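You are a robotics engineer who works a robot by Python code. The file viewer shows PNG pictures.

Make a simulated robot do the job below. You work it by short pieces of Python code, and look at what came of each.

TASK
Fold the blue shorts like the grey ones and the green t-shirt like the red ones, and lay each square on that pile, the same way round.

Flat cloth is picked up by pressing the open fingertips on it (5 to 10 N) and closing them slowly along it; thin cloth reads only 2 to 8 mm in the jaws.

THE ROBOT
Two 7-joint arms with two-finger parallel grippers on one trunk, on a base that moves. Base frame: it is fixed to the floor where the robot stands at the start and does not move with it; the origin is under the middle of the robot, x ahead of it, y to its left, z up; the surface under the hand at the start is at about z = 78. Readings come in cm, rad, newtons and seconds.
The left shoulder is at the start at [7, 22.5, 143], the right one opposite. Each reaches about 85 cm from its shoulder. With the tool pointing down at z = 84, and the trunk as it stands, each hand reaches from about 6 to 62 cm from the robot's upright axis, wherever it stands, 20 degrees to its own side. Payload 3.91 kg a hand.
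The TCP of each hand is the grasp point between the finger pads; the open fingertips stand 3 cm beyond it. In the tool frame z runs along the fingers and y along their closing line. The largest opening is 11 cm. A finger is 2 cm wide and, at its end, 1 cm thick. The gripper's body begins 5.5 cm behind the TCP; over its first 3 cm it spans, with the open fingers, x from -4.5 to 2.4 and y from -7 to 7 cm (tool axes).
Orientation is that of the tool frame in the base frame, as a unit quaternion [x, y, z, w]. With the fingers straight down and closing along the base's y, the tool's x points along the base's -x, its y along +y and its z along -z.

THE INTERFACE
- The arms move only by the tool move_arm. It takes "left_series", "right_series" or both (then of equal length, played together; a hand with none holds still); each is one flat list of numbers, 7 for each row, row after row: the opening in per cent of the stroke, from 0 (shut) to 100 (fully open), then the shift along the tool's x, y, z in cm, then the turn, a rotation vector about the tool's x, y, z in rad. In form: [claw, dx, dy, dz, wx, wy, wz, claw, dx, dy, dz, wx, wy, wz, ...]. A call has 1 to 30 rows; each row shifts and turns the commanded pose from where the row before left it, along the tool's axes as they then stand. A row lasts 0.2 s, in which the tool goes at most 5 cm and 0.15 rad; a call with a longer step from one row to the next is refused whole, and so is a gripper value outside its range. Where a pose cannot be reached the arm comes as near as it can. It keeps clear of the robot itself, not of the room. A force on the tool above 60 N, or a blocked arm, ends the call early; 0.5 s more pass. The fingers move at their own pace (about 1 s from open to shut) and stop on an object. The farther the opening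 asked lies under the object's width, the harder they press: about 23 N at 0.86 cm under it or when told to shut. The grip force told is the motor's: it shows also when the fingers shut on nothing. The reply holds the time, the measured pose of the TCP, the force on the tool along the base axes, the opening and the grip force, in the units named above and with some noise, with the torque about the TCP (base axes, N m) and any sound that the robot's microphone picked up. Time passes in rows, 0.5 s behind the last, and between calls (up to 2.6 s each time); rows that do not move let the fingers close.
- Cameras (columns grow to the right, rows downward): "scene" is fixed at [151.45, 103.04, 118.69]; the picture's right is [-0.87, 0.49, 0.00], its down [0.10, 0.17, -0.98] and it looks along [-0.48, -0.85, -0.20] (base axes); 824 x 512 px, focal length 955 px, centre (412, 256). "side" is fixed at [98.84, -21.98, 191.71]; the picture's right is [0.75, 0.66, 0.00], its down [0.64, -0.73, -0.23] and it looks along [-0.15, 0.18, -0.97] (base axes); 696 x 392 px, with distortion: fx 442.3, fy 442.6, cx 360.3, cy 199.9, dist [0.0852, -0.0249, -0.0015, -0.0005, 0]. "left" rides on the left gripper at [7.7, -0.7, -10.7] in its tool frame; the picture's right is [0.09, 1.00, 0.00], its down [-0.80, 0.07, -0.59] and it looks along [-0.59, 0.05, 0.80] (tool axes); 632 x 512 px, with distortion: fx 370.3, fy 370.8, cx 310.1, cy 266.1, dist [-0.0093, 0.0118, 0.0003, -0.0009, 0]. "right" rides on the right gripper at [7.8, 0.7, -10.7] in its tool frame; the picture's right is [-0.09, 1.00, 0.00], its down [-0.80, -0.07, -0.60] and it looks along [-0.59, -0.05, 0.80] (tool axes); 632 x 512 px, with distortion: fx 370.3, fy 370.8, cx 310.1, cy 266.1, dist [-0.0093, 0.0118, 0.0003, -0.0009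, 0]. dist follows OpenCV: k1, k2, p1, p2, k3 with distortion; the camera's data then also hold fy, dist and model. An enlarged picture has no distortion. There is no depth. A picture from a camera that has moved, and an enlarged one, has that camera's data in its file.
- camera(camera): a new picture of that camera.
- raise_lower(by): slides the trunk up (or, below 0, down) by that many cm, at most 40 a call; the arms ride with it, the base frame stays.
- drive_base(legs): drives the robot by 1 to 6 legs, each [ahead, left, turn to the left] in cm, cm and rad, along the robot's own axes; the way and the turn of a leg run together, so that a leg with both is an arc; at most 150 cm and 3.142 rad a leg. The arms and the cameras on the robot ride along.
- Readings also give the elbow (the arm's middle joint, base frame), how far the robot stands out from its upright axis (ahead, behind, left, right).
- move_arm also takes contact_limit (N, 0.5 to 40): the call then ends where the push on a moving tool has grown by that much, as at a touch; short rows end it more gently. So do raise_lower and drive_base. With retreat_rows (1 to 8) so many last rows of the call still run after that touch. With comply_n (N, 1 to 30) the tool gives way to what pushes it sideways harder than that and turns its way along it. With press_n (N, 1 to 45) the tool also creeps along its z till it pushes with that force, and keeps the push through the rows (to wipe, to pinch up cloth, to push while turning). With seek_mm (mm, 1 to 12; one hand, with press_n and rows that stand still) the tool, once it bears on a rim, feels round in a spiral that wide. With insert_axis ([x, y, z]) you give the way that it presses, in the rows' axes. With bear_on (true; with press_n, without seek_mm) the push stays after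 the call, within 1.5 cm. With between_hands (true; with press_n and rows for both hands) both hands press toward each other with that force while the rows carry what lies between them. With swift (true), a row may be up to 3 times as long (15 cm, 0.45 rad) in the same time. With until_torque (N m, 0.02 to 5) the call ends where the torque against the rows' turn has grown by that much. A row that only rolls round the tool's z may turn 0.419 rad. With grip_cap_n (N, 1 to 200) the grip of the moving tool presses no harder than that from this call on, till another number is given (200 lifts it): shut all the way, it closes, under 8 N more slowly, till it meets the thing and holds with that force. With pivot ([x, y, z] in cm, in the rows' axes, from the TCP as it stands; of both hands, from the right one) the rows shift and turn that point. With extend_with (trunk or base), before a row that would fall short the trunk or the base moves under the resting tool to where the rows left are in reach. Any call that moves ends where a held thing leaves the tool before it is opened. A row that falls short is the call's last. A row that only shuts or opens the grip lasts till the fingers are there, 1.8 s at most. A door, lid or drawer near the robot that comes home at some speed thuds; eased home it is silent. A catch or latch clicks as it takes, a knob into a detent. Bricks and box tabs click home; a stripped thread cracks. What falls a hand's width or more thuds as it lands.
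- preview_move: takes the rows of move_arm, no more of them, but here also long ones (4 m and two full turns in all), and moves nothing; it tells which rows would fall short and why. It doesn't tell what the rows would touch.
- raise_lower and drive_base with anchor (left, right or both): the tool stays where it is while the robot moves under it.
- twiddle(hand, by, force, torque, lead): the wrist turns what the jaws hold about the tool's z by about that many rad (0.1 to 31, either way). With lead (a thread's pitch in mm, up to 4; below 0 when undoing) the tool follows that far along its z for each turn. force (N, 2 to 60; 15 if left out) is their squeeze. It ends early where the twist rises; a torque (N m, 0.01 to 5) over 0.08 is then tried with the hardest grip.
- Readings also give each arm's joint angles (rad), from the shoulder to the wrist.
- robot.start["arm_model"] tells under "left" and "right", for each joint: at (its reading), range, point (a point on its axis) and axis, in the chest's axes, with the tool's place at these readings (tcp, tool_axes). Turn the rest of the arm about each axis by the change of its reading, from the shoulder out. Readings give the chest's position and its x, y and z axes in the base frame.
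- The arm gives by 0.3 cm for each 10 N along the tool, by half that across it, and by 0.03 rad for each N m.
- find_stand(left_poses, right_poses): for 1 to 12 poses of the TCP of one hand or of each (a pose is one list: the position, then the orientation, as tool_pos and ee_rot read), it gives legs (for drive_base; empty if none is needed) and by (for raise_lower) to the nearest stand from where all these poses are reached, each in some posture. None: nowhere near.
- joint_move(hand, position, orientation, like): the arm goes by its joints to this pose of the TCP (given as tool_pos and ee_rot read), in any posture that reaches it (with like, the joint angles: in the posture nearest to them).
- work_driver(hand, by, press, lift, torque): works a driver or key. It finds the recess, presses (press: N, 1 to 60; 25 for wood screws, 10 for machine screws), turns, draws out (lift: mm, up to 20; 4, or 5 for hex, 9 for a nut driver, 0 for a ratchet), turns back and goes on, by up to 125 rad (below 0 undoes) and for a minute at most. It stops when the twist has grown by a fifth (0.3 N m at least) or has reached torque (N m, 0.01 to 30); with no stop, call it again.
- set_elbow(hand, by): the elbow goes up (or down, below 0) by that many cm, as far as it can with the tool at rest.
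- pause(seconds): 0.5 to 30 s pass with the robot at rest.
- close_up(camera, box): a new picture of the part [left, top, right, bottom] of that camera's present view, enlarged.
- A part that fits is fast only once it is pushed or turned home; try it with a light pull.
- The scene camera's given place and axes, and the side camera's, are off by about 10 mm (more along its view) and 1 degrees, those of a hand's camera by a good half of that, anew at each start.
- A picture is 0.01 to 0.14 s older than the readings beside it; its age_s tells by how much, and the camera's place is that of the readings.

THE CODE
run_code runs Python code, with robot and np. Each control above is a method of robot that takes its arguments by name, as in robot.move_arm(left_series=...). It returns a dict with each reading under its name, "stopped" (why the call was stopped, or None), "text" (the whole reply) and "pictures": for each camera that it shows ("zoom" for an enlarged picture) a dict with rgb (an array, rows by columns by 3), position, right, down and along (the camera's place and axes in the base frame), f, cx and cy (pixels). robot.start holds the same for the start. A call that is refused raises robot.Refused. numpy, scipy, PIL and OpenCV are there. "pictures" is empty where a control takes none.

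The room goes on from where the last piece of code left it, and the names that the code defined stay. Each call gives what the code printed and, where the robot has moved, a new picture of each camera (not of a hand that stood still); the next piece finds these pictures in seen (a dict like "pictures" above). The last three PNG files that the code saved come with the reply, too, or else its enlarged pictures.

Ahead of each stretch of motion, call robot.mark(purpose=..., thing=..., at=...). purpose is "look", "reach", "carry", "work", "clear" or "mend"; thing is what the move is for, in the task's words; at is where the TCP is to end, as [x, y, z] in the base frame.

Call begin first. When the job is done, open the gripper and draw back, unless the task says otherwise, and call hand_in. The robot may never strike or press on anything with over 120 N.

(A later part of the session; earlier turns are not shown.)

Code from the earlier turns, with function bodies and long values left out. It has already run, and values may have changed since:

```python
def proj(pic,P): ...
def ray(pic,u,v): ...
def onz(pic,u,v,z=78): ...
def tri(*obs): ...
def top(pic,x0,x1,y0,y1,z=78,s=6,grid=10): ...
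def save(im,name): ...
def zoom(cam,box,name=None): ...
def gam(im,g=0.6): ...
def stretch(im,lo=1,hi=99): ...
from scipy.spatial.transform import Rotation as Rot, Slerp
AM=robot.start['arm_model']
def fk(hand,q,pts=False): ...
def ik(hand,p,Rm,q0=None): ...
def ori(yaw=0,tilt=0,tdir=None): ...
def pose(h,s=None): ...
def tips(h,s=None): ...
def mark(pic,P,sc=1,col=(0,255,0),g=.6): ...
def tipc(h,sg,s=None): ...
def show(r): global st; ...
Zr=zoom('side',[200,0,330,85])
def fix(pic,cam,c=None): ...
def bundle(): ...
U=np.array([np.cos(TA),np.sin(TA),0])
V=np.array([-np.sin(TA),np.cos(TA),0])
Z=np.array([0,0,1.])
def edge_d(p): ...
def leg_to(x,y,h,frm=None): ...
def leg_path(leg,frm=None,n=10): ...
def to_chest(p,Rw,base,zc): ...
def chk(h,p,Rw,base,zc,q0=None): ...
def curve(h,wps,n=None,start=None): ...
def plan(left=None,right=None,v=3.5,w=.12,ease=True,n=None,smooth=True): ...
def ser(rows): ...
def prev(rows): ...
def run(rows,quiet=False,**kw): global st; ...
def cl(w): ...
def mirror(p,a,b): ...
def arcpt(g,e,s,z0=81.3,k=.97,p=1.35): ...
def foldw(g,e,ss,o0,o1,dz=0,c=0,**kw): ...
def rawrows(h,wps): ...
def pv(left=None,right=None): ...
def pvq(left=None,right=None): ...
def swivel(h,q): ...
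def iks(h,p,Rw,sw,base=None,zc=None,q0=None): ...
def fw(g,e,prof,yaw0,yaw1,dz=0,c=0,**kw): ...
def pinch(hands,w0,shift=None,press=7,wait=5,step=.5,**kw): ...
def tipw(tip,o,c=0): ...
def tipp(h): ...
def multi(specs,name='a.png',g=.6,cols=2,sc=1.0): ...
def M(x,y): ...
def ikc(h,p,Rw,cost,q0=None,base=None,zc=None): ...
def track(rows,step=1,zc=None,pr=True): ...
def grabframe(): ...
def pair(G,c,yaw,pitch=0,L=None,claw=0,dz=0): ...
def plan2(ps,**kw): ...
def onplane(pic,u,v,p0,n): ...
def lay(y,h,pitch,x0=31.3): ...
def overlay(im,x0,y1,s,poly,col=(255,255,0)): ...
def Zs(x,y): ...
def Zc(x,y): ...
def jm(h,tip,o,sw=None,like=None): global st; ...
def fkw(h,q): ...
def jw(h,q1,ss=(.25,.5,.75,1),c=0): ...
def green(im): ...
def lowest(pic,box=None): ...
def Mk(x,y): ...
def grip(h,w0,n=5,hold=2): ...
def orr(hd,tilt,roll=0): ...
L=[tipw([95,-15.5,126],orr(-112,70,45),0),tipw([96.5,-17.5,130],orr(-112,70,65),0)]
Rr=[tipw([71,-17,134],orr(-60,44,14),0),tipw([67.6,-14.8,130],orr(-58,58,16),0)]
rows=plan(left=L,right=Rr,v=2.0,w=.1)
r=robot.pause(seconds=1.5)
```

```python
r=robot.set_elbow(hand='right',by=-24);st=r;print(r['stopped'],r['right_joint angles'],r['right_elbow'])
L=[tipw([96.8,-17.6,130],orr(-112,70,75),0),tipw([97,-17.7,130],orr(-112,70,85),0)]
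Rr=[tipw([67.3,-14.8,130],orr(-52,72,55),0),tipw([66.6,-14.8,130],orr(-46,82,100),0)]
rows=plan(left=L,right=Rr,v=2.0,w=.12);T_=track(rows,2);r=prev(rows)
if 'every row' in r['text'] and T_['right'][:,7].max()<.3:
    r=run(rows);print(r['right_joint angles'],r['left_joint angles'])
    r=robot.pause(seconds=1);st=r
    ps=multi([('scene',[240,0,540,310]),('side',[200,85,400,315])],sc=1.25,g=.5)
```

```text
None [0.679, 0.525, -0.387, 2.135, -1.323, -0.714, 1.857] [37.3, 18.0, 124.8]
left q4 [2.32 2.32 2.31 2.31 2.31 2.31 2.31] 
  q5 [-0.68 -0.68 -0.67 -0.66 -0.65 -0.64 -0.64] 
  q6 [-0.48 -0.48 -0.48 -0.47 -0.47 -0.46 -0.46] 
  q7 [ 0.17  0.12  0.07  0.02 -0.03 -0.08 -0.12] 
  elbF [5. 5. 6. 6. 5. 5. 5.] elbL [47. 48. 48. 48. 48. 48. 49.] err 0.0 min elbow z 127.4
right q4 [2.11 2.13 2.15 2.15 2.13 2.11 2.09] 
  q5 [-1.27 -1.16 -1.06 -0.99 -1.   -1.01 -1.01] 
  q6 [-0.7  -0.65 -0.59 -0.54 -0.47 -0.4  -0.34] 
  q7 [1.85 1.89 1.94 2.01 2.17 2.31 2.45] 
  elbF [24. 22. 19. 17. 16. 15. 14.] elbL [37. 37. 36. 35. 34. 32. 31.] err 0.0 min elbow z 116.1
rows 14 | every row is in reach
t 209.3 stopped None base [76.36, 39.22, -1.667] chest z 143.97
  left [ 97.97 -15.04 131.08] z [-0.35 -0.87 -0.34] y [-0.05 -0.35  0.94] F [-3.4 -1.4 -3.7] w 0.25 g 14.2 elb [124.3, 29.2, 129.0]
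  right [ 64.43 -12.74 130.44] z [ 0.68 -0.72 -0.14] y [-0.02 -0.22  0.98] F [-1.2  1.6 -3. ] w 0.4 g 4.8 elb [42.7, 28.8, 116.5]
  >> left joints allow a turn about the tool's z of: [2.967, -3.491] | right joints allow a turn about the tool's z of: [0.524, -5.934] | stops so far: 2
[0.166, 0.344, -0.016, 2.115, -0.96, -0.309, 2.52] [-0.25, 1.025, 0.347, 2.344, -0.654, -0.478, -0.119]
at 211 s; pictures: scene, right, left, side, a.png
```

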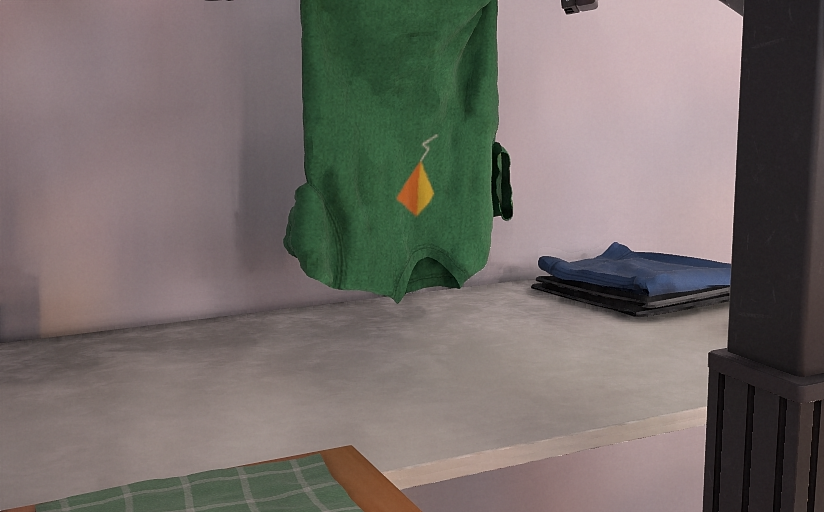

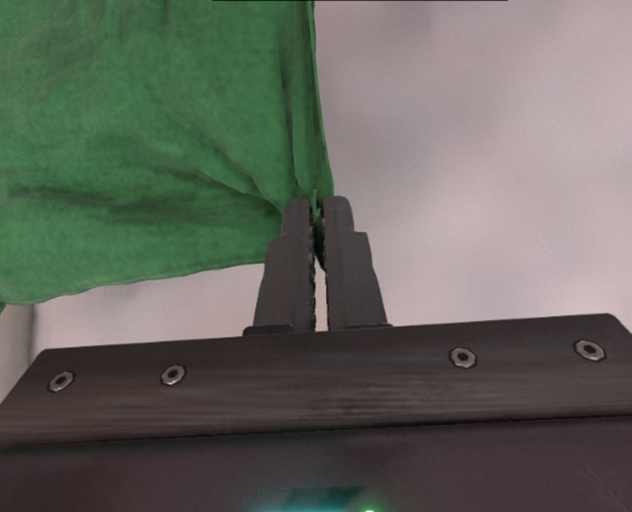

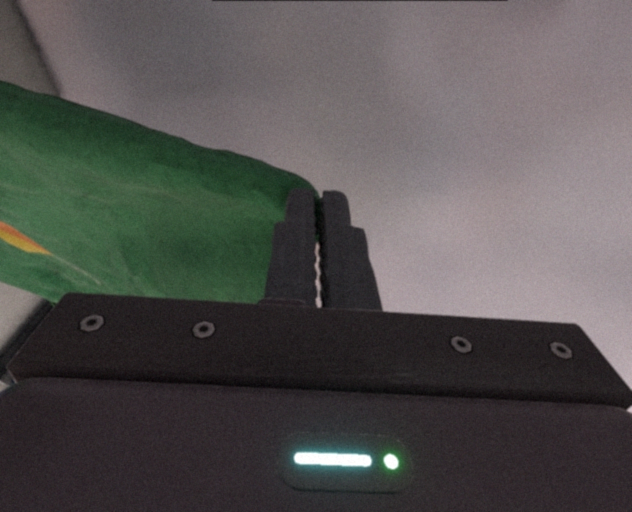

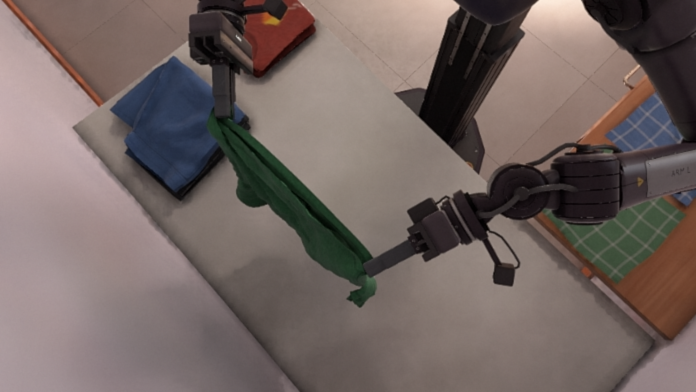

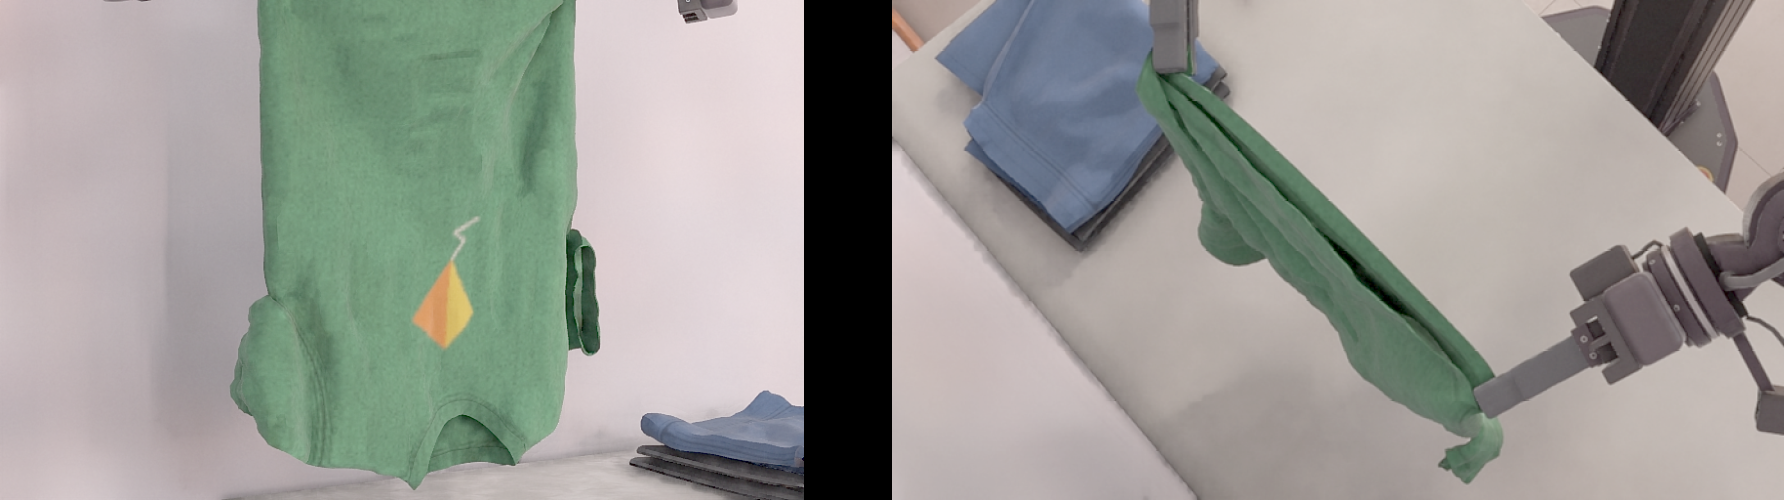

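```python
a=robot.camera(camera='scene'); b=robot.camera(camera='side')
print(a['text'])
from PIL import Image
Image.fromarray(a['pictures']['scene']['rgb']).save('s1.png'); Image.fromarray(b['pictures']['side']['rgb']).save('s2.png')
```

```text
taken
at 211 s; pictures: s1.png, s2.png
```

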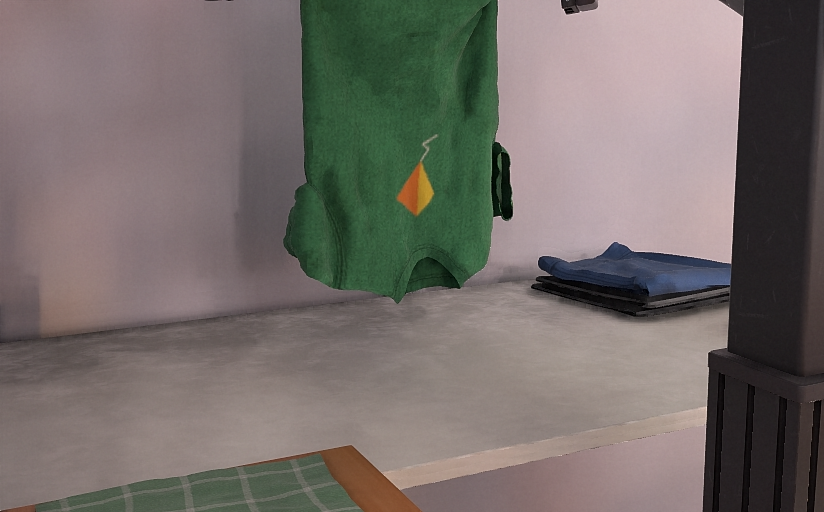

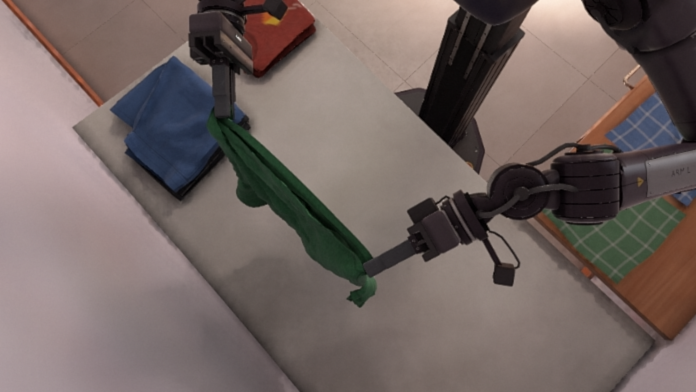

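```python
sd=fix(b['pictures']['side'],'side'); sc_=fix(a['pictures']['scene'],'scene')
im=top(sd,10,150,-55,45,z=78.1,s=7)
save(gam(im,.8),'a.png')
im=top(fix(Zr,'side'),12,46,-2,36,z=81.5,s=20,grid=5); save(gam(im,.7),'b.png')
ps=multi([('scene',[260,0,560,320]),('side',[180,90,420,320]),('left',None),('right',None)],'c.png',g=.7,cols=2,sc=1.4)
```

```text
at 211 s; pictures: a.png, b.png, c.png
```

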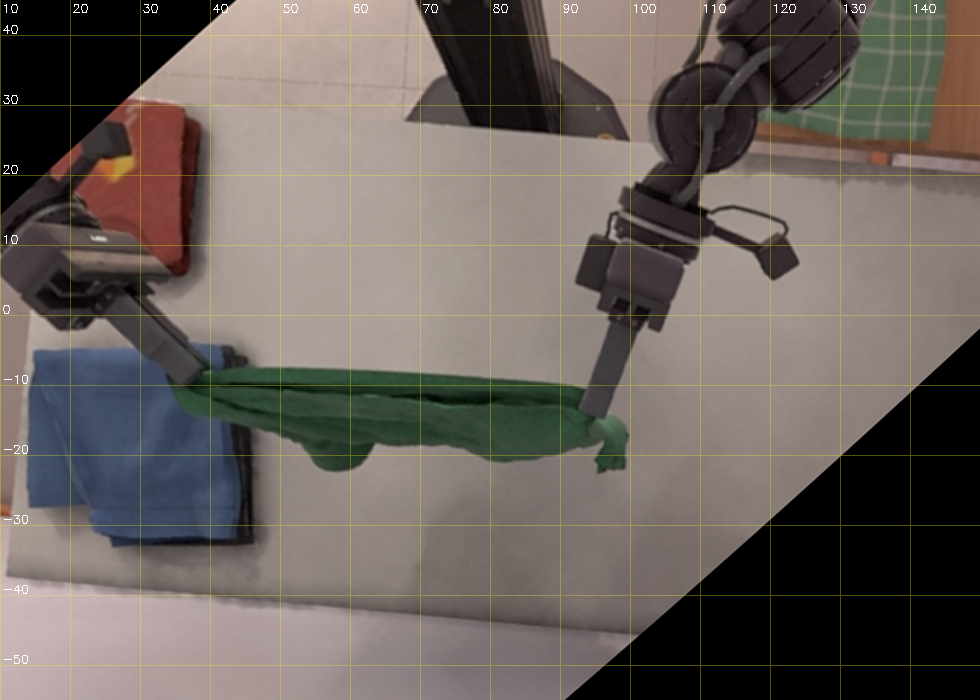

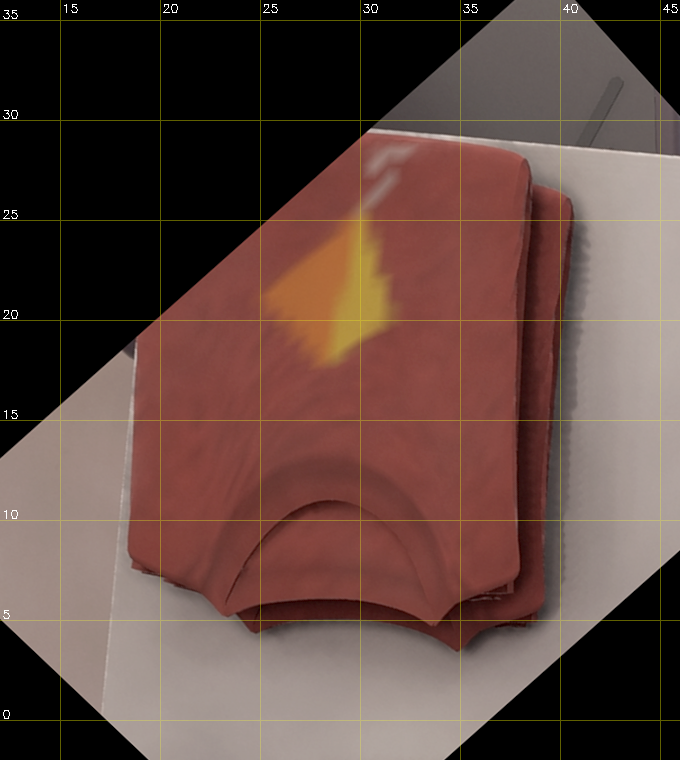

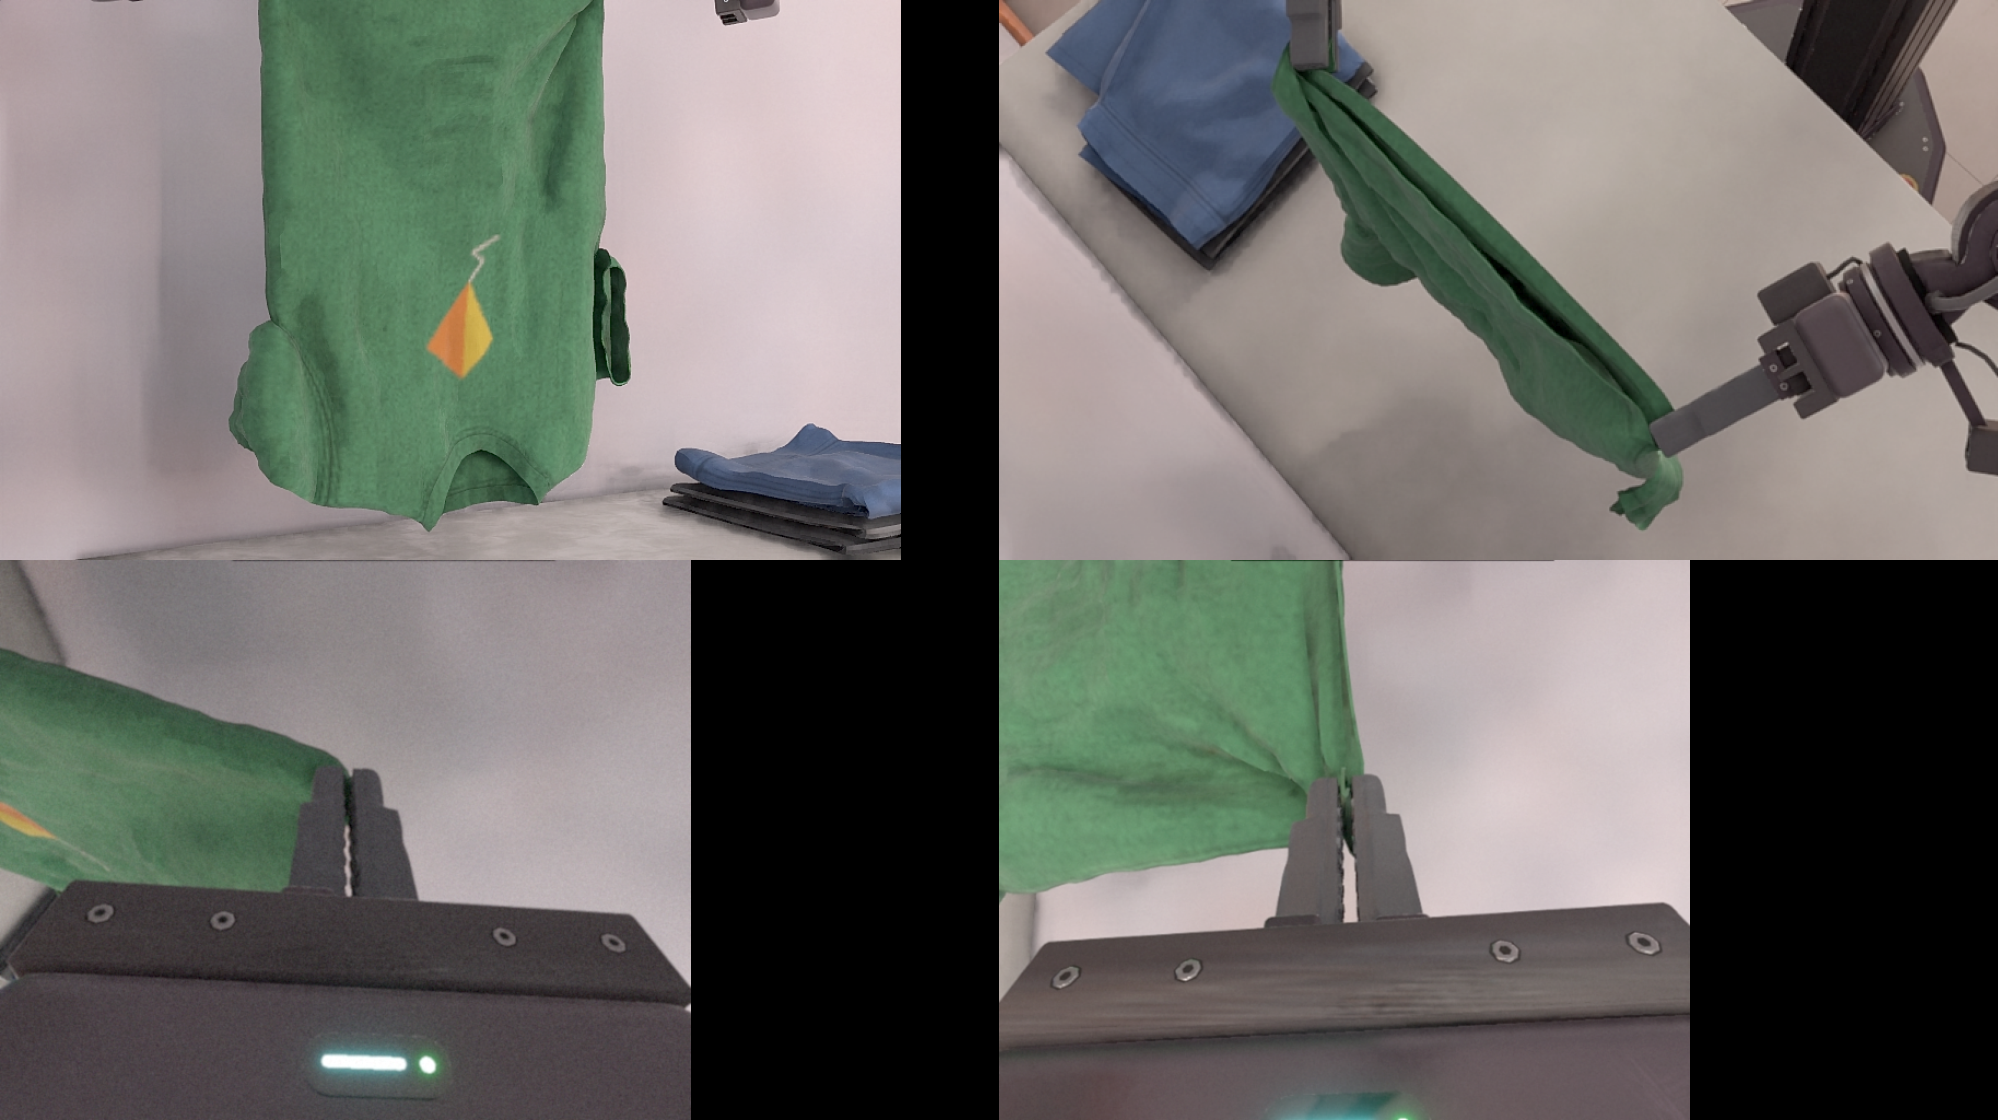

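```python
np.set_printoptions(precision=2,suppress=True,linewidth=200)
O=np.array([41,30,0.])
def T(u,v,z=0): return O+u*U+v*V+z*Z
def Tinv(p): d=np.r_[np.array(p,float)[:2],0]-O; return np.array([d@U,d@V])
def seq(h,poses,base,zc,q0,sub=4):
    q=np.array(q0);out=[];pp=None
    for p,R in poses:
        if pp is None: er,q,el=chk(h,p,R,base,zc,q)
        else:
            sl=Slerp([0,1],Rot.concatenate([pp[1],R]))
            for k in range(1,sub+1): er,q,el=chk(h,pp[0]+(p-pp[0])*k/sub,sl(k/sub),base,zc,q)
        pp=(p,R);e=fk(h,q,True)[2][3];out.append(np.r_[q,er,e[0],abs(e[1]),el[2]])
    return np.array(out)
def ride(h,base,zc=None):
    x,y,hd=st['robot x, y, heading'];p,R=pose(h);Rz=Rot.from_euler('z',base[2]-hd)
    return Rz.apply(p-[x,y,0])+[base[0],base[1],0 if zc is None else zc-st['chest position'][2]],Rz*R
vc=-29
for bu,bv,hd in[(12,13,-55),(16,13,-55),(16,13,-45),(12,13,-62)]:
    base=(*T(bu,bv)[:2],np.radians(hd));print('BASE',np.array(base))
    for h,s,hs in(('left',1,[(-45,70,85),(-45,58,85),(-45,45,85)]),('right',-1,[(-15,75,100),(-15,60,100),(-15,45,100)])):
        P=[ride(h,base)]+[tipw(T(u,vc+s*15.4,z),orr(*o))[:2] for (u,z),o in zip([(66,125),(43,102),(20,81)],hs)]
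        print(h);print(seq(h,P,base,144,st[h+'_joint angles']))
```

```text
BASE [54.17 41.81 -0.96]
left
[[ -0.21   1.04   0.3    2.31  -0.64  -0.47  -0.12   0.     5.55  48.7  129.24]
 [  0.29   0.98  -0.8    2.3    0.74  -1.13  -0.91   0.    13.26  46.61 127.23]
 [ -0.06   0.28  -1.25   1.87   1.45  -0.6   -1.51   0.     5.79  28.87 114.65]
 [ -0.12  -0.37  -1.47   0.61   1.22  -0.54  -0.74   0.     3.76   9.94 116.9 ]]
right
[[  0.18   0.34  -0.02   2.09  -0.96  -0.31   2.51   0.    13.81  32.43 116.58]
 [  0.83   0.03  -0.35   1.02  -0.56  -0.34   2.13   0.    30.23  22.74 125.31]
 [  0.26   0.4   -0.23   1.36  -0.7   -0.24   2.11   0.    15.83  33.72 117.7 ]
 [  0.08   0.58  -0.26   0.94  -0.7    0.09   1.85   0.    10.73  38.59 119.  ]]
BASE [58.15 41.44 -0.96]
left
[[ -0.21   1.04   0.3    2.31  -0.64  -0.47  -0.12   0.     5.55  48.7  129.24]
 [  0.29   0.69  -0.92   2.32   1.34  -1.06  -1.63   0.    14.89  40.48 121.32]
 [ -0.17   0.15  -1.22   1.84   1.44  -0.46  -1.58   0.     2.26  25.29 114.42]
 [  0.14  -0.38  -2.18   0.6    0.91  -1.25  -0.06   0.     9.5    9.86 116.91]]
right
[[  0.18   0.34  -0.02   2.09  -0.96  -0.31   2.51   0.    13.81  32.43 116.58]
 [  0.73   0.11  -0.31   1.21  -0.62  -0.38   2.18   0.    28.06  25.05 123.02]
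 [  0.16   0.46  -0.16   1.45  -0.75  -0.21   2.13   0.    13.12  35.37 117.66]
 [  0.02   0.63  -0.2    0.94  -0.74   0.14   1.82   0.     9.11  39.73 119.56]]
BASE [58.15 41.44 -0.79]
left
[[ -0.21   1.04   0.3    2.31  -0.64  -0.47  -0.12   0.     5.55  48.7  129.24]
 [  0.71   0.73  -1.32   2.2    1.09  -1.2   -1.17   0.    22.6   41.12 126.52]
 [ -0.     0.14  -1.41   1.76   1.44  -0.59  -1.54   0.     7.03  24.69 114.04]
 [  0.26  -0.38  -2.34   0.75   0.58  -1.32   0.23   0.5   12.39  10.05 117.28]]
right
[[  0.18   0.34  -0.02   2.09  -0.96  -0.31   2.51   0.    13.81  32.43 116.58]
 [  0.57   0.28  -0.16   1.42  -0.65  -0.42   2.26   0.    24.15  30.4  120.87]
 [ -0.08   0.52   0.08   1.58  -0.73  -0.18   2.17   0.     6.79  37.61 118.08]
 [ -0.25   0.65   0.05   1.04  -0.71   0.2    1.85   0.     2.79  40.69 120.46]]
BASE [54.17 41.81 -1.08]
left
[[ -0.21   1.04   0.3    2.31  -0.64  -0.47  -0.12   0.     5.55  48.7  129.24]
 [  0.01   1.1   -0.57   2.38   0.84  -1.12  -0.92   0.     8.6   48.76 129.43]
 [ -0.19   0.29  -1.11   1.94   1.45  -0.52  -1.53   0.     2.14  29.27 115.08]
 [ -0.18  -0.37  -1.23   0.67   1.25  -0.38  -0.83   0.     2.58   9.93 117.06]]
right
[[  0.18   0.34  -0.02   2.09  -0.96  -0.31   2.51   0.    13.81  32.43 116.58]
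 [  0.96  -0.1   -0.47   0.81  -0.53  -0.24   2.13   0.    32.19  18.7  128.51]
 [  0.41   0.34  -0.42   1.24  -0.68  -0.21   2.11   0.    19.91  31.61 118.63]
 [  0.27   0.53  -0.47   0.83  -0.7    0.11   1.86   0.    15.5   36.93 119.2 ]]
at 211 s; pictures: none, as the robot has not moved
```

```python
def laypts(hem,ah,L=30.8,zs=(125,103,81),ss=(46,23,0)):
    a=np.radians(ah);d=np.array([np.cos(a),np.sin(a),0]);n=np.array([-d[1],d[0],0])
    return {h:[hem+d*s+n*k*L/2+Z*z for s,z in zip(ss,zs)] for h,k in(('left',1),('right',-1))}
for bu,bv,hd,ah,hem,zc in[(12,14,-58,-5.4,(22,-29),138),(10,14,-58,-15,(22,-26),138),(10,16,-58,-25,(23,-24),138)]:
    base=(*T(bu,bv)[:2],np.radians(hd));print('BASE',np.array(base),ah)
    LP=laypts(T(*hem),ah)
    for h,hs in(('left',[(ah-45,68,85),(ah-55,52,85),(ah-62,38,70)]),('right',[(ah-10,75,100),(ah-10,60,100),(ah-10,45,100)])):
        P=[ride(h,base,zc)]+[tipw(t,orr(*o))[:2] for t,o in zip(LP[h],hs)]
        print(h);print(seq(h,P,base,zc,st[h+'_joint angles']))
print([np.array(AM[h]['range']).T for h in AM])
```

```text
BASE [54.26 42.81 -1.01] -5.4
left
[[ -0.21   1.04   0.3    2.31  -0.64  -0.47  -0.12   0.     5.57  48.71 123.26]
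 [  0.17   0.9   -0.03   2.33  -0.77  -1.11   0.08   0.    11.98  45.94 119.89]
 [  1.44   0.7   -2.39   2.31   0.49  -1.42   0.17   0.    30.23  40.73 133.46]
 [  0.67   0.09  -2.18   1.54   0.46  -1.35   0.37   0.    24.5   23.71 113.81]]
right
[[  0.18   0.34  -0.02   2.09  -0.96  -0.31   2.51   0.    13.83  32.43 110.59]
 [  1.04  -0.06  -0.38   0.84  -0.58  -0.35   2.16   0.    33.42  19.86 124.47]
 [  0.41   0.36  -0.27   1.4   -0.8   -0.37   2.22   0.    19.8   32.44 112.89]
 [  0.1    0.6   -0.22   1.15  -0.78  -0.07   1.96   0.    11.09  38.97 113.31]]
BASE [52.27 43.   -1.01] -15
left
[[ -0.21   1.04   0.3    2.31  -0.64  -0.47  -0.12   0.     5.57  48.71 123.26]
 [  0.32   0.91  -0.12   2.1   -0.7   -0.83  -0.09   0.    14.55  46.11 121.08]
 [ -0.     0.9   -0.85   2.29   0.35  -0.95  -0.81   0.     8.    45.04 118.11]
 [ -0.16   0.33  -1.29   1.67   0.81  -0.7   -0.98   0.     2.8   30.56 109.32]]
right
[[  0.18   0.34  -0.02   2.09  -0.96  -0.31   2.51   0.    13.83  32.43 110.59]
 [  1.03  -0.06  -0.39   0.85  -0.41  -0.41   2.15   0.    33.28  20.03 124.16]
 [  0.32   0.35  -0.27   1.52  -0.62  -0.48   2.25   0.    17.46  32.1  111.67]
 [ -0.12   0.58  -0.18   1.39  -0.58  -0.18   2.08   0.     5.61  38.53 112.66]]
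BASE [52.46 44.99 -1.01] -25
left
[[ -0.21   1.04   0.3    2.31  -0.64  -0.47  -0.12   0.     5.57  48.71 123.26]
 [  0.59   0.73  -0.28   1.78  -0.71  -0.67  -0.32   0.    21.02  42.21 120.35]
 [  0.05   0.82  -0.59   2.14  -0.26  -0.79  -0.55   0.     9.57  43.74 116.89]
 [ -0.16   0.47  -1.13   1.76   0.46  -0.67  -0.93   0.     3.31  34.56 110.68]]
right
[[  0.18   0.34  -0.02   2.09  -0.96  -0.31   2.51   0.    13.83  32.43 110.59]
 [  1.05  -0.01  -0.38   0.81  -0.29  -0.43   2.14   0.    33.64  21.44 124.7 ]
 [  0.27   0.36  -0.27   1.56  -0.46  -0.55   2.27   0.    16.18  32.64 111.39]
 [ -0.24   0.6   -0.21   1.51  -0.37  -0.24   2.21   0.     2.83  39.02 113.26]]
[array([[-1.15, -0.4 , -2.57,  0.03, -1.47, -2.01, -3.  ],
       [ 2.97,  2.57,  2.57,  2.51,  1.47,  2.01,  3.  ]]), array([[-1.15, -0.4 , -2.57,  0.03, -1.47, -2.01, -3.  ],
       [ 2.97,  2.57,  2.57,  2.51,  1.47,  2.01,  3.  ]])]
at 211 s; pictures: none, as the robot has not moved
```

```python
ah=-15;hem=T(27,-24)
for bu,bv,hd,zc in[(16,13,-58,144),(16,13,-58,140),(14,13,-60,144)]:
    base=(*T(bu,bv)[:2],np.radians(hd));print('BASE',np.array(base),zc)
    LP=laypts(hem,ah,ss=(50,37,24,12,0),zs=(127,117,104.5,92.5,81))
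    for h,hs in(('left',[(ah-45,72,85),(ah-50,64,85),(ah-54,56,85),(ah-58,47,80),(ah-62,38,72)]),('right',[(ah-16,76,100),(ah-14,68,100),(ah-12,58,100),(ah-10,48,100),(ah-10,38,100)])):
        P=[ride(h,base,zc)]+[tipw(t,orr(*o))[:2] for t,o in zip(LP[h],hs)]
        print(h);print(seq(h,P,base,zc,st[h+'_joint angles']))
leg=leg_to(*T(16,13)[:2],np.radians(-58));print(leg);print(leg_path(leg,n=5))
```

```text
BASE [58.15 41.44 -1.01] 144
left
[[ -0.21   1.04   0.3    2.31  -0.64  -0.47  -0.12   0.     5.57  48.71 129.26]
 [  0.04   0.94  -0.03   2.07  -0.35  -0.65  -0.35   0.     9.4   46.73 126.37]
 [ -0.27   0.92  -0.2    2.28  -0.03  -0.74  -0.59   0.     3.66  46.09 125.59]
 [ -0.39   0.7   -0.63   2.21   0.47  -0.65  -1.14   0.    -0.68  41.07 121.53]
 [ -0.43   0.46  -0.86   1.93   0.61  -0.51  -1.26   0.    -3.53  34.49 118.41]
 [ -0.43   0.18  -0.96   1.49   0.62  -0.38  -1.16   0.    -4.56  26.3  116.41]]
right
[[  0.18   0.34  -0.02   2.09  -0.96  -0.31   2.51   0.    13.83  32.43 116.59]
 [  0.98  -0.14  -0.52   0.78  -0.14  -0.37   2.13   0.    32.32  17.14 129.2 ]
 [  0.57   0.14  -0.47   1.34  -0.32  -0.53   2.19   0.    24.31  25.72 119.88]
 [  0.25   0.36  -0.39   1.53  -0.45  -0.48   2.24   0.    15.66  32.44 117.13]
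 [  0.04   0.52  -0.36   1.49  -0.49  -0.34   2.2    0.     9.78  36.78 117.79]
 [ -0.07   0.59  -0.38   1.29  -0.46  -0.2    2.11   0.     6.87  38.55 118.66]]
BASE [58.15 41.44 -1.01] 140
left
[[ -0.21   1.04   0.3    2.31  -0.64  -0.47  -0.12   0.     5.57  48.71 125.26]
 [  0.14   0.99  -0.     2.09  -0.52  -0.69  -0.2    0.    10.97  47.63 124.  ]
 [ -0.22   0.99  -0.11   2.35  -0.22  -0.8   -0.38   0.     5.04  47.46 123.28]
 [ -0.35   0.78  -0.65   2.32   0.5   -0.76  -1.12   0.     0.73  42.78 118.61]
 [ -0.41   0.52  -0.92   2.06   0.7   -0.61  -1.3    0.    -2.73  36.   114.86]
 [ -0.43   0.25  -1.03   1.65   0.71  -0.48  -1.2    0.    -4.58  28.18 112.74]]
right
[[  0.18   0.34  -0.02   2.09  -0.96  -0.31   2.51   0.    13.83  32.43 112.59]
 [  1.02  -0.15  -0.49   0.83  -0.18  -0.45   2.14   0.    32.84  17.19 126.11]
 [  0.6    0.12  -0.42   1.4   -0.38  -0.63   2.21   0.    25.03  25.26 116.37]
 [  0.26   0.34  -0.32   1.62  -0.55  -0.58   2.27   0.    15.86  31.86 112.99]
 [  0.01   0.5   -0.25   1.61  -0.59  -0.44   2.23   0.     8.94  36.53 113.57]
 [ -0.15   0.6   -0.24   1.45  -0.55  -0.3    2.13   0.     4.92  38.89 114.94]]
BASE [56.16 41.62 -1.05] 144
left
[[ -0.21   1.04   0.3    2.31  -0.64  -0.47  -0.12   0.     5.57  48.71 129.26]
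 [ -0.03   0.98   0.06   2.03  -0.37  -0.6   -0.33   0.     8.3   47.45 127.26]
 [ -0.35   0.92  -0.06   2.26  -0.09  -0.69  -0.53   0.     2.32  46.4  126.26]
 [ -0.46   0.72  -0.49   2.21   0.38  -0.63  -1.07   0.    -1.95  41.57 122.42]
 [ -0.48   0.47  -0.75   1.95   0.54  -0.51  -1.23   0.    -4.6   34.94 119.08]
 [ -0.46   0.2   -0.87   1.53   0.57  -0.38  -1.17   0.    -5.34  26.86 116.83]]
right
[[  0.18   0.34  -0.02   2.09  -0.96  -0.31   2.51   0.    13.83  32.43 116.59]
 [  1.17  -0.23  -0.71   0.48  -0.13  -0.22   2.32   0.    33.91  14.32 134.11]
 [  0.73   0.17  -0.71   1.22  -0.27  -0.46   2.37   0.    27.68  26.17 122.81]
 [  0.44   0.44  -0.68   1.45  -0.36  -0.42   2.41   0.    19.96  33.99 119.64]
 [  0.25   0.61  -0.69   1.43  -0.38  -0.3    2.39   0.    14.46  38.6  119.89]
 [  0.13   0.68  -0.73   1.26  -0.35  -0.16   2.32   0.    11.37  40.18 120.21]]
[-6.443407698713084, -17.526887903427255, 0.6547090338432888]
[[72.9  40.61 -1.54 13.57]
 [69.28 41.55 -1.41 14.16]
 [65.58 42.   -1.27 14.26]
 [61.85 41.96 -1.14 13.87]
 [58.15 41.44 -1.01 13.  ]]
at 211 s; pictures: none, as the robot has not moved
```

```python
LP=laypts(hem,ah,ss=(48,42,36,24,12,0),zs=(126.5,122.5,117,105,93,81))
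robot.mark(purpose='carry',thing='green t-shirt',at=[float(x) for x in LP['left'][0]])
leg=leg_to(*T(17.5,13)[:2],np.radians(-57))
r=robot.drive_base(legs=[leg]);show(r)
OL=[(ah-45,72,85),(ah-47,68,85),(ah-50,64,85),(ah-54,56,85),(ah-58,47,80),(ah-62,38,72)]
OR=[(ah-14,76,100),(ah-13,72,100),(ah-12,68,100),(ah-11,58,100),(ah-10,48,100),(ah-10,38,100)]
# swing the hem line round to the start of the lay, keeping the hands' distance
a0,b0=tipp('left'),tipp('right');c0=(a0+b0)/2;y0=np.arctan2(*(a0-b0)[1::-1]);c1=(LP['left'][0]+LP['right'][0])/2;y1=np.radians(ah+90)
W={'left':[],'right':[]}
for s in(.25,.5,.75,1):
    c=c0+(c1-c0)*s;y=y0+(y1-y0)*s;n=np.array([np.cos(y),np.sin(y),0])
    for h,k,o in(('left',1,OL[0]),('right',-1,OR[0])):
        W[h].append(tipw(c+k*n*15.3,Slerp([0,1],Rot.concatenate([pose(h)[1],orr(*o)]))(s)))
rows=plan(**W,v=2.8);prev(rows);track(rows,2)
```

```text
t 213.2 stopped None base [59.53, 40.68, -1.001] chest z 143.97
  left [110.51  12.26 131.02] z [ 0.27 -0.9  -0.34] y [ 0.18 -0.3   0.94] F [-1.2 -1.3 -4.2] w 0.25 g 14.9 elb [103.3, 63.2, 129.0]
  right [ 82.88  -6.86 130.41] z [ 0.98 -0.13 -0.14] y [ 0.12 -0.19  0.98] F [-3.2 -1.2 -2.7] w 0.4 g 5.8 elb [39.9, 12.0, 116.4]
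  >> stops so far: 2
rows 12 | every row is in reach
left q4 [2.32 2.29 2.27 2.24 2.22 2.18] 
  q5 [-0.64 -0.59 -0.53 -0.46 -0.39 -0.31] 
  q6 [-0.47 -0.5  -0.55 -0.6  -0.65 -0.7 ] 
  q7 [-0.14 -0.18 -0.22 -0.26 -0.32 -0.38] 
  elbF [5. 5. 5. 6. 7. 8.] elbL [48. 48. 48. 48. 47. 46.] err 0.0 min elbow z 125.5
right q4 [2.05 1.91 1.75 1.57 1.36 1.11] 
  q5 [-0.93 -0.82 -0.7  -0.55 -0.4  -0.25] 
  q6 [-0.35 -0.43 -0.49 -0.52 -0.51 -0.47] 
  q7 [2.49 2.4  2.31 2.22 2.15 2.09] 
  elbF [15. 18. 21. 24. 26. 29.] elbL [32. 30. 28. 25. 23. 20.] err 0.0 min elbow z 116.5
at 213 s; pictures: scene, right, left, side
```

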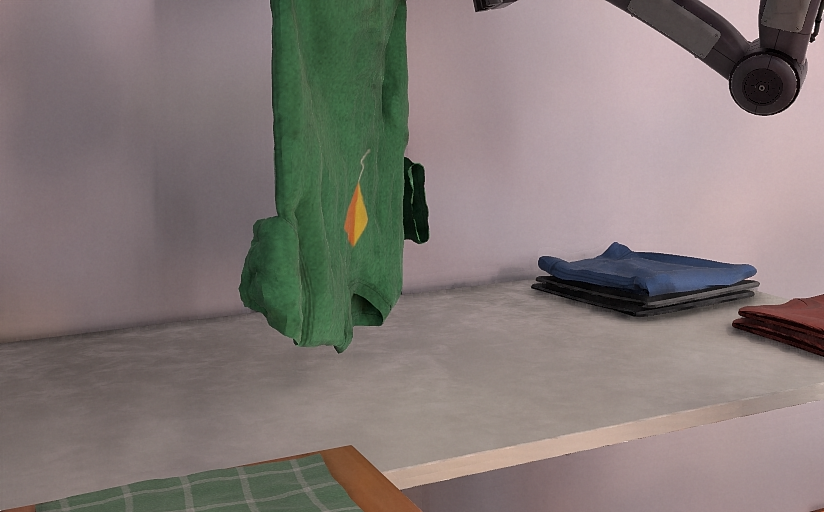

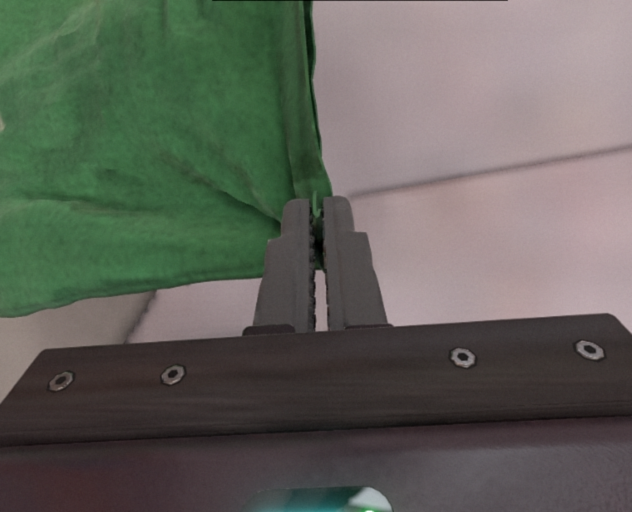

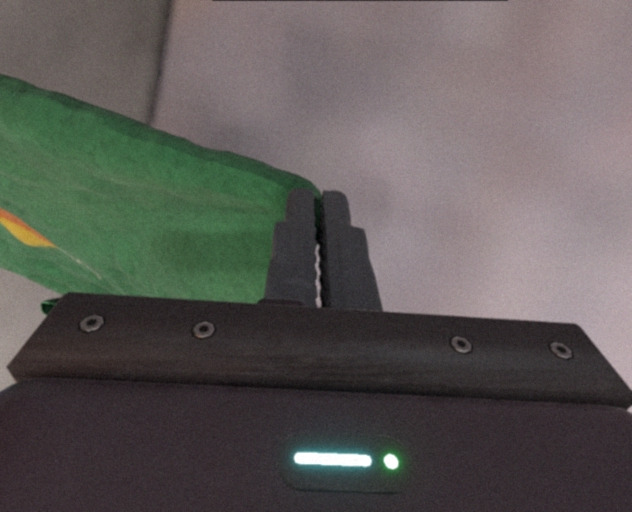

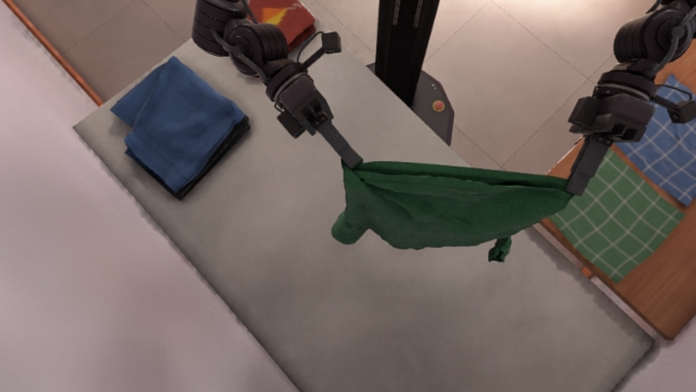

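```python
r=run(rows)
rows=plan(left=[tipw(t,orr(*o)) for t,o in zip(LP['left'][1:],OL[1:])],right=[tipw(t,orr(*o)) for t,o in zip(LP['right'][1:],OR[1:])],v=3.0)
prev(rows);track(rows,2)
ps=multi([('scene',[100,0,560,420]),('side',[330,130,690,392])],'c.png',g=.7,cols=2,sc=1.4)
```

```text
t 219.8 stopped None base [59.51, 40.67, -0.999] chest z 143.97
  left [114.48   8.29 127.45] z [ 0.48 -0.82 -0.31] y [ 0.23 -0.22  0.95] F [ 0.6 -1.1 -4.1] w 0.25 g 15.2 elb [103.2, 59.2, 125.6]
  right [105.39 -22.24 127.3 ] z [ 0.85 -0.47 -0.24] y [ 0.12 -0.26  0.96] F [-4.7  0.2 -1.7] w 0.4 g 5.4 elb [58.9, 5.4, 124.3]
  >> left joints allow a turn about the tool's z of: [2.967, -2.618] | right joints allow a turn about the tool's z of: [0.698, -6.283] | stops so far: 2
rows 24 | every row is in reach
left q4 [2.2  2.29 2.33 2.34 2.31 2.26 2.19 2.1  1.98 1.85 1.7  1.52] 
  q5 [-0.26 -0.16  0.01  0.2   0.37  0.5   0.58  0.62  0.65  0.66  0.66  0.65] 
  q6 [-0.73 -0.77 -0.77 -0.76 -0.72 -0.67 -0.62 -0.57 -0.52 -0.47 -0.43 -0.38] 
  q7 [-0.41 -0.47 -0.62 -0.81 -1.01 -1.16 -1.25 -1.3  -1.3  -1.29 -1.25 -1.2 ] 
  elbF [ 8.  5.  4.  2.  1. -1. -2. -3. -4. -5. -5. -5.] elbL [46. 46. 46. 45. 43. 41. 39. 37. 35. 32. 29. 27.] err 0.0 min elbow z 116.5
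right q4 [1.12 1.3  1.42 1.5  1.56 1.59 1.6  1.59 1.56 1.51 1.44 1.34] 
  q5 [-0.24 -0.33 -0.39 -0.45 -0.49 -0.52 -0.54 -0.55 -0.56 -0.55 -0.54 -0.52] 
  q6 [-0.49 -0.55 -0.57 -0.56 -0.55 -0.52 -0.49 -0.44 -0.39 -0.34 -0.29 -0.24] 
  q7 [2.07 2.11 2.13 2.16 2.17 2.17 2.17 2.16 2.13 2.1  2.06 2.02] 
  elbF [29. 26. 23. 20. 17. 14. 12.  9.  8.  6.  5.  4.] elbL [20. 23. 25. 27. 29. 31. 33. 34. 35. 36. 37. 37.] err 0.0 min elbow z 116.1
at 222 s; pictures: scene, right, left, side, c.png
```

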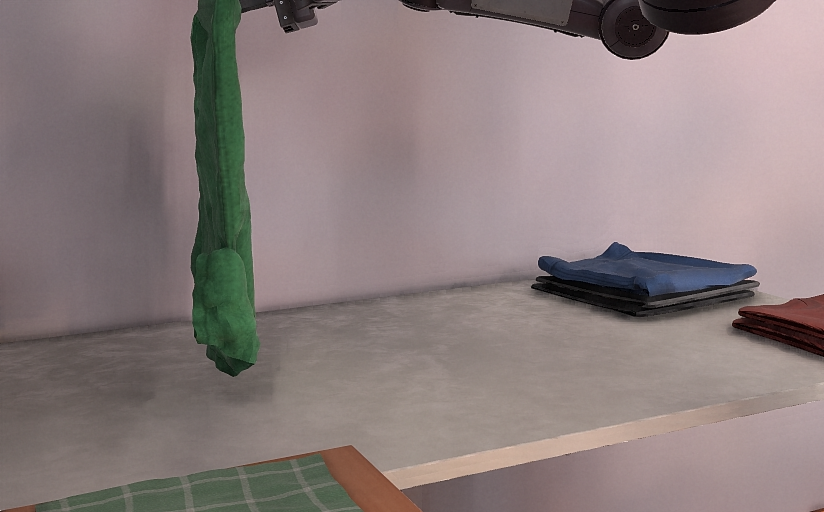

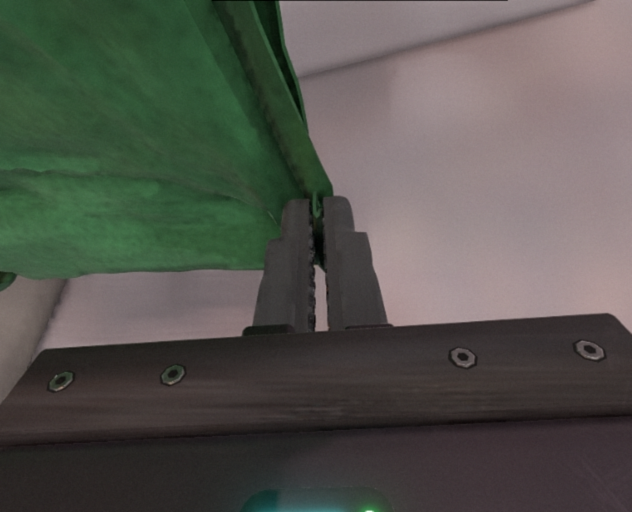

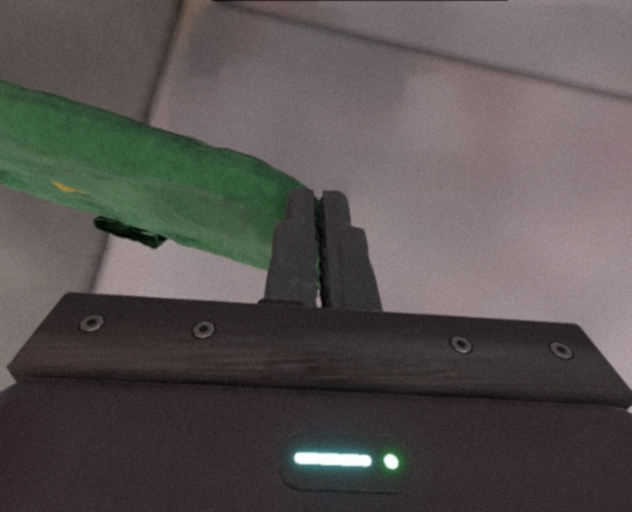

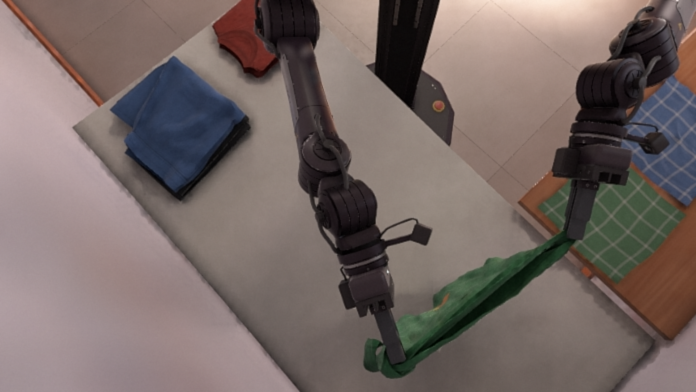

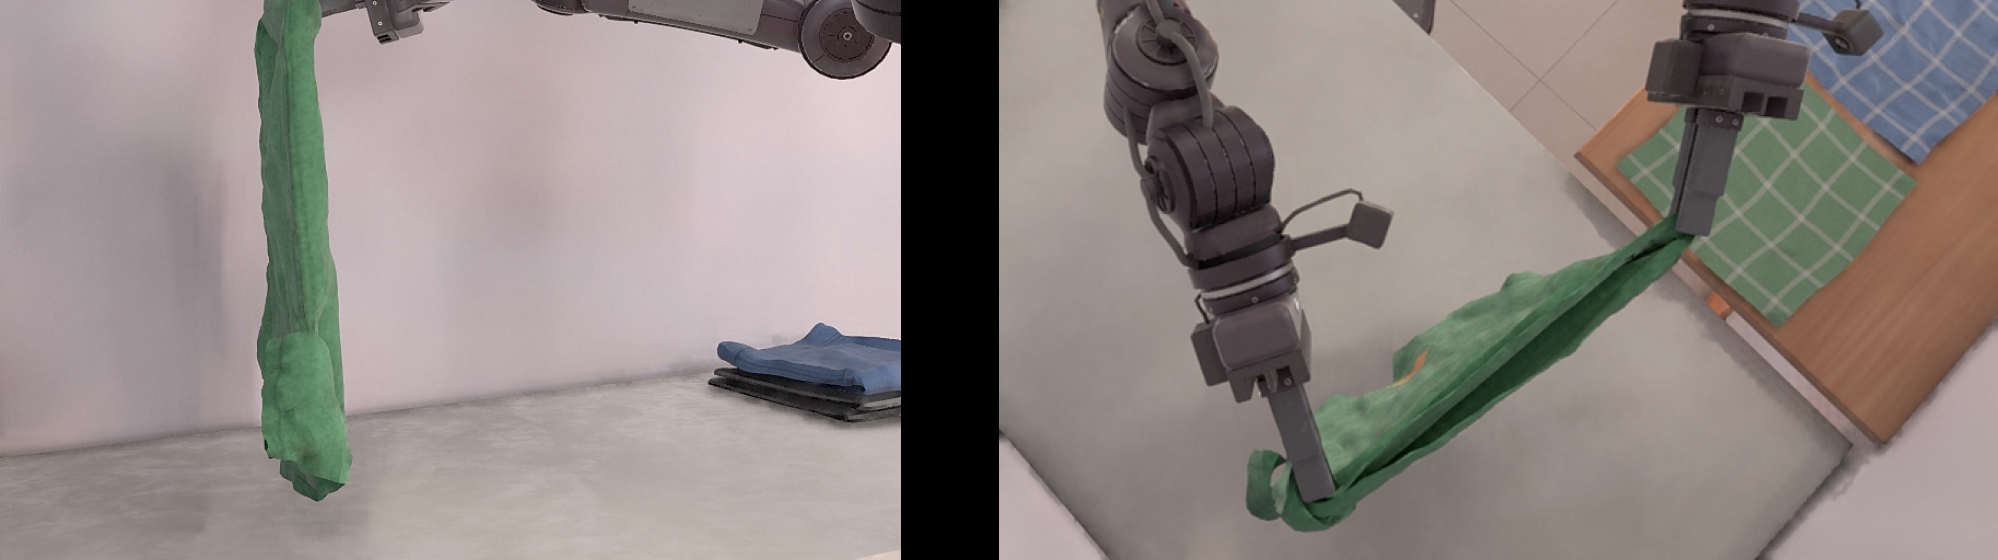

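```python
robot.mark(purpose='carry',thing='green t-shirt',at=[float(x) for x in LP['left'][-1]])
r=run(rows)
ps=multi([('scene',[150,250,700,460]),('side',[220,90,560,340])],'c.png',g=.7,cols=1,sc=1.6)
save(gam(top(ps[1],45,130,-45,30,z=78.6,s=12),.7),'a.png')
```

```text
t 227.8 stopped None base [59.51, 40.67, -0.999] chest z 143.92
  left [69.01 20.4  83.52] z [ 0.14 -0.6  -0.79] y [ 0.47 -0.66  0.58] F [-0.8 -2.1 -1.7] w 0.25 g 14.5 elb [79.2, 58.9, 116.3]
  right [ 60.09 -10.5   83.24] z [ 0.56 -0.26 -0.79] y [ 0.63 -0.48  0.61] F [ 0.  -0.1 -1.7] w 0.37 g 5.3 elb [30.8, 17.0, 118.0]
  >> left joints allow a turn about the tool's z of: [3.84, -1.571] | right joints allow a turn about the tool's z of: [1.92, -6.283] | stops so far: 2
at 228 s; pictures: scene, right, left, side, c.png, a.png
```

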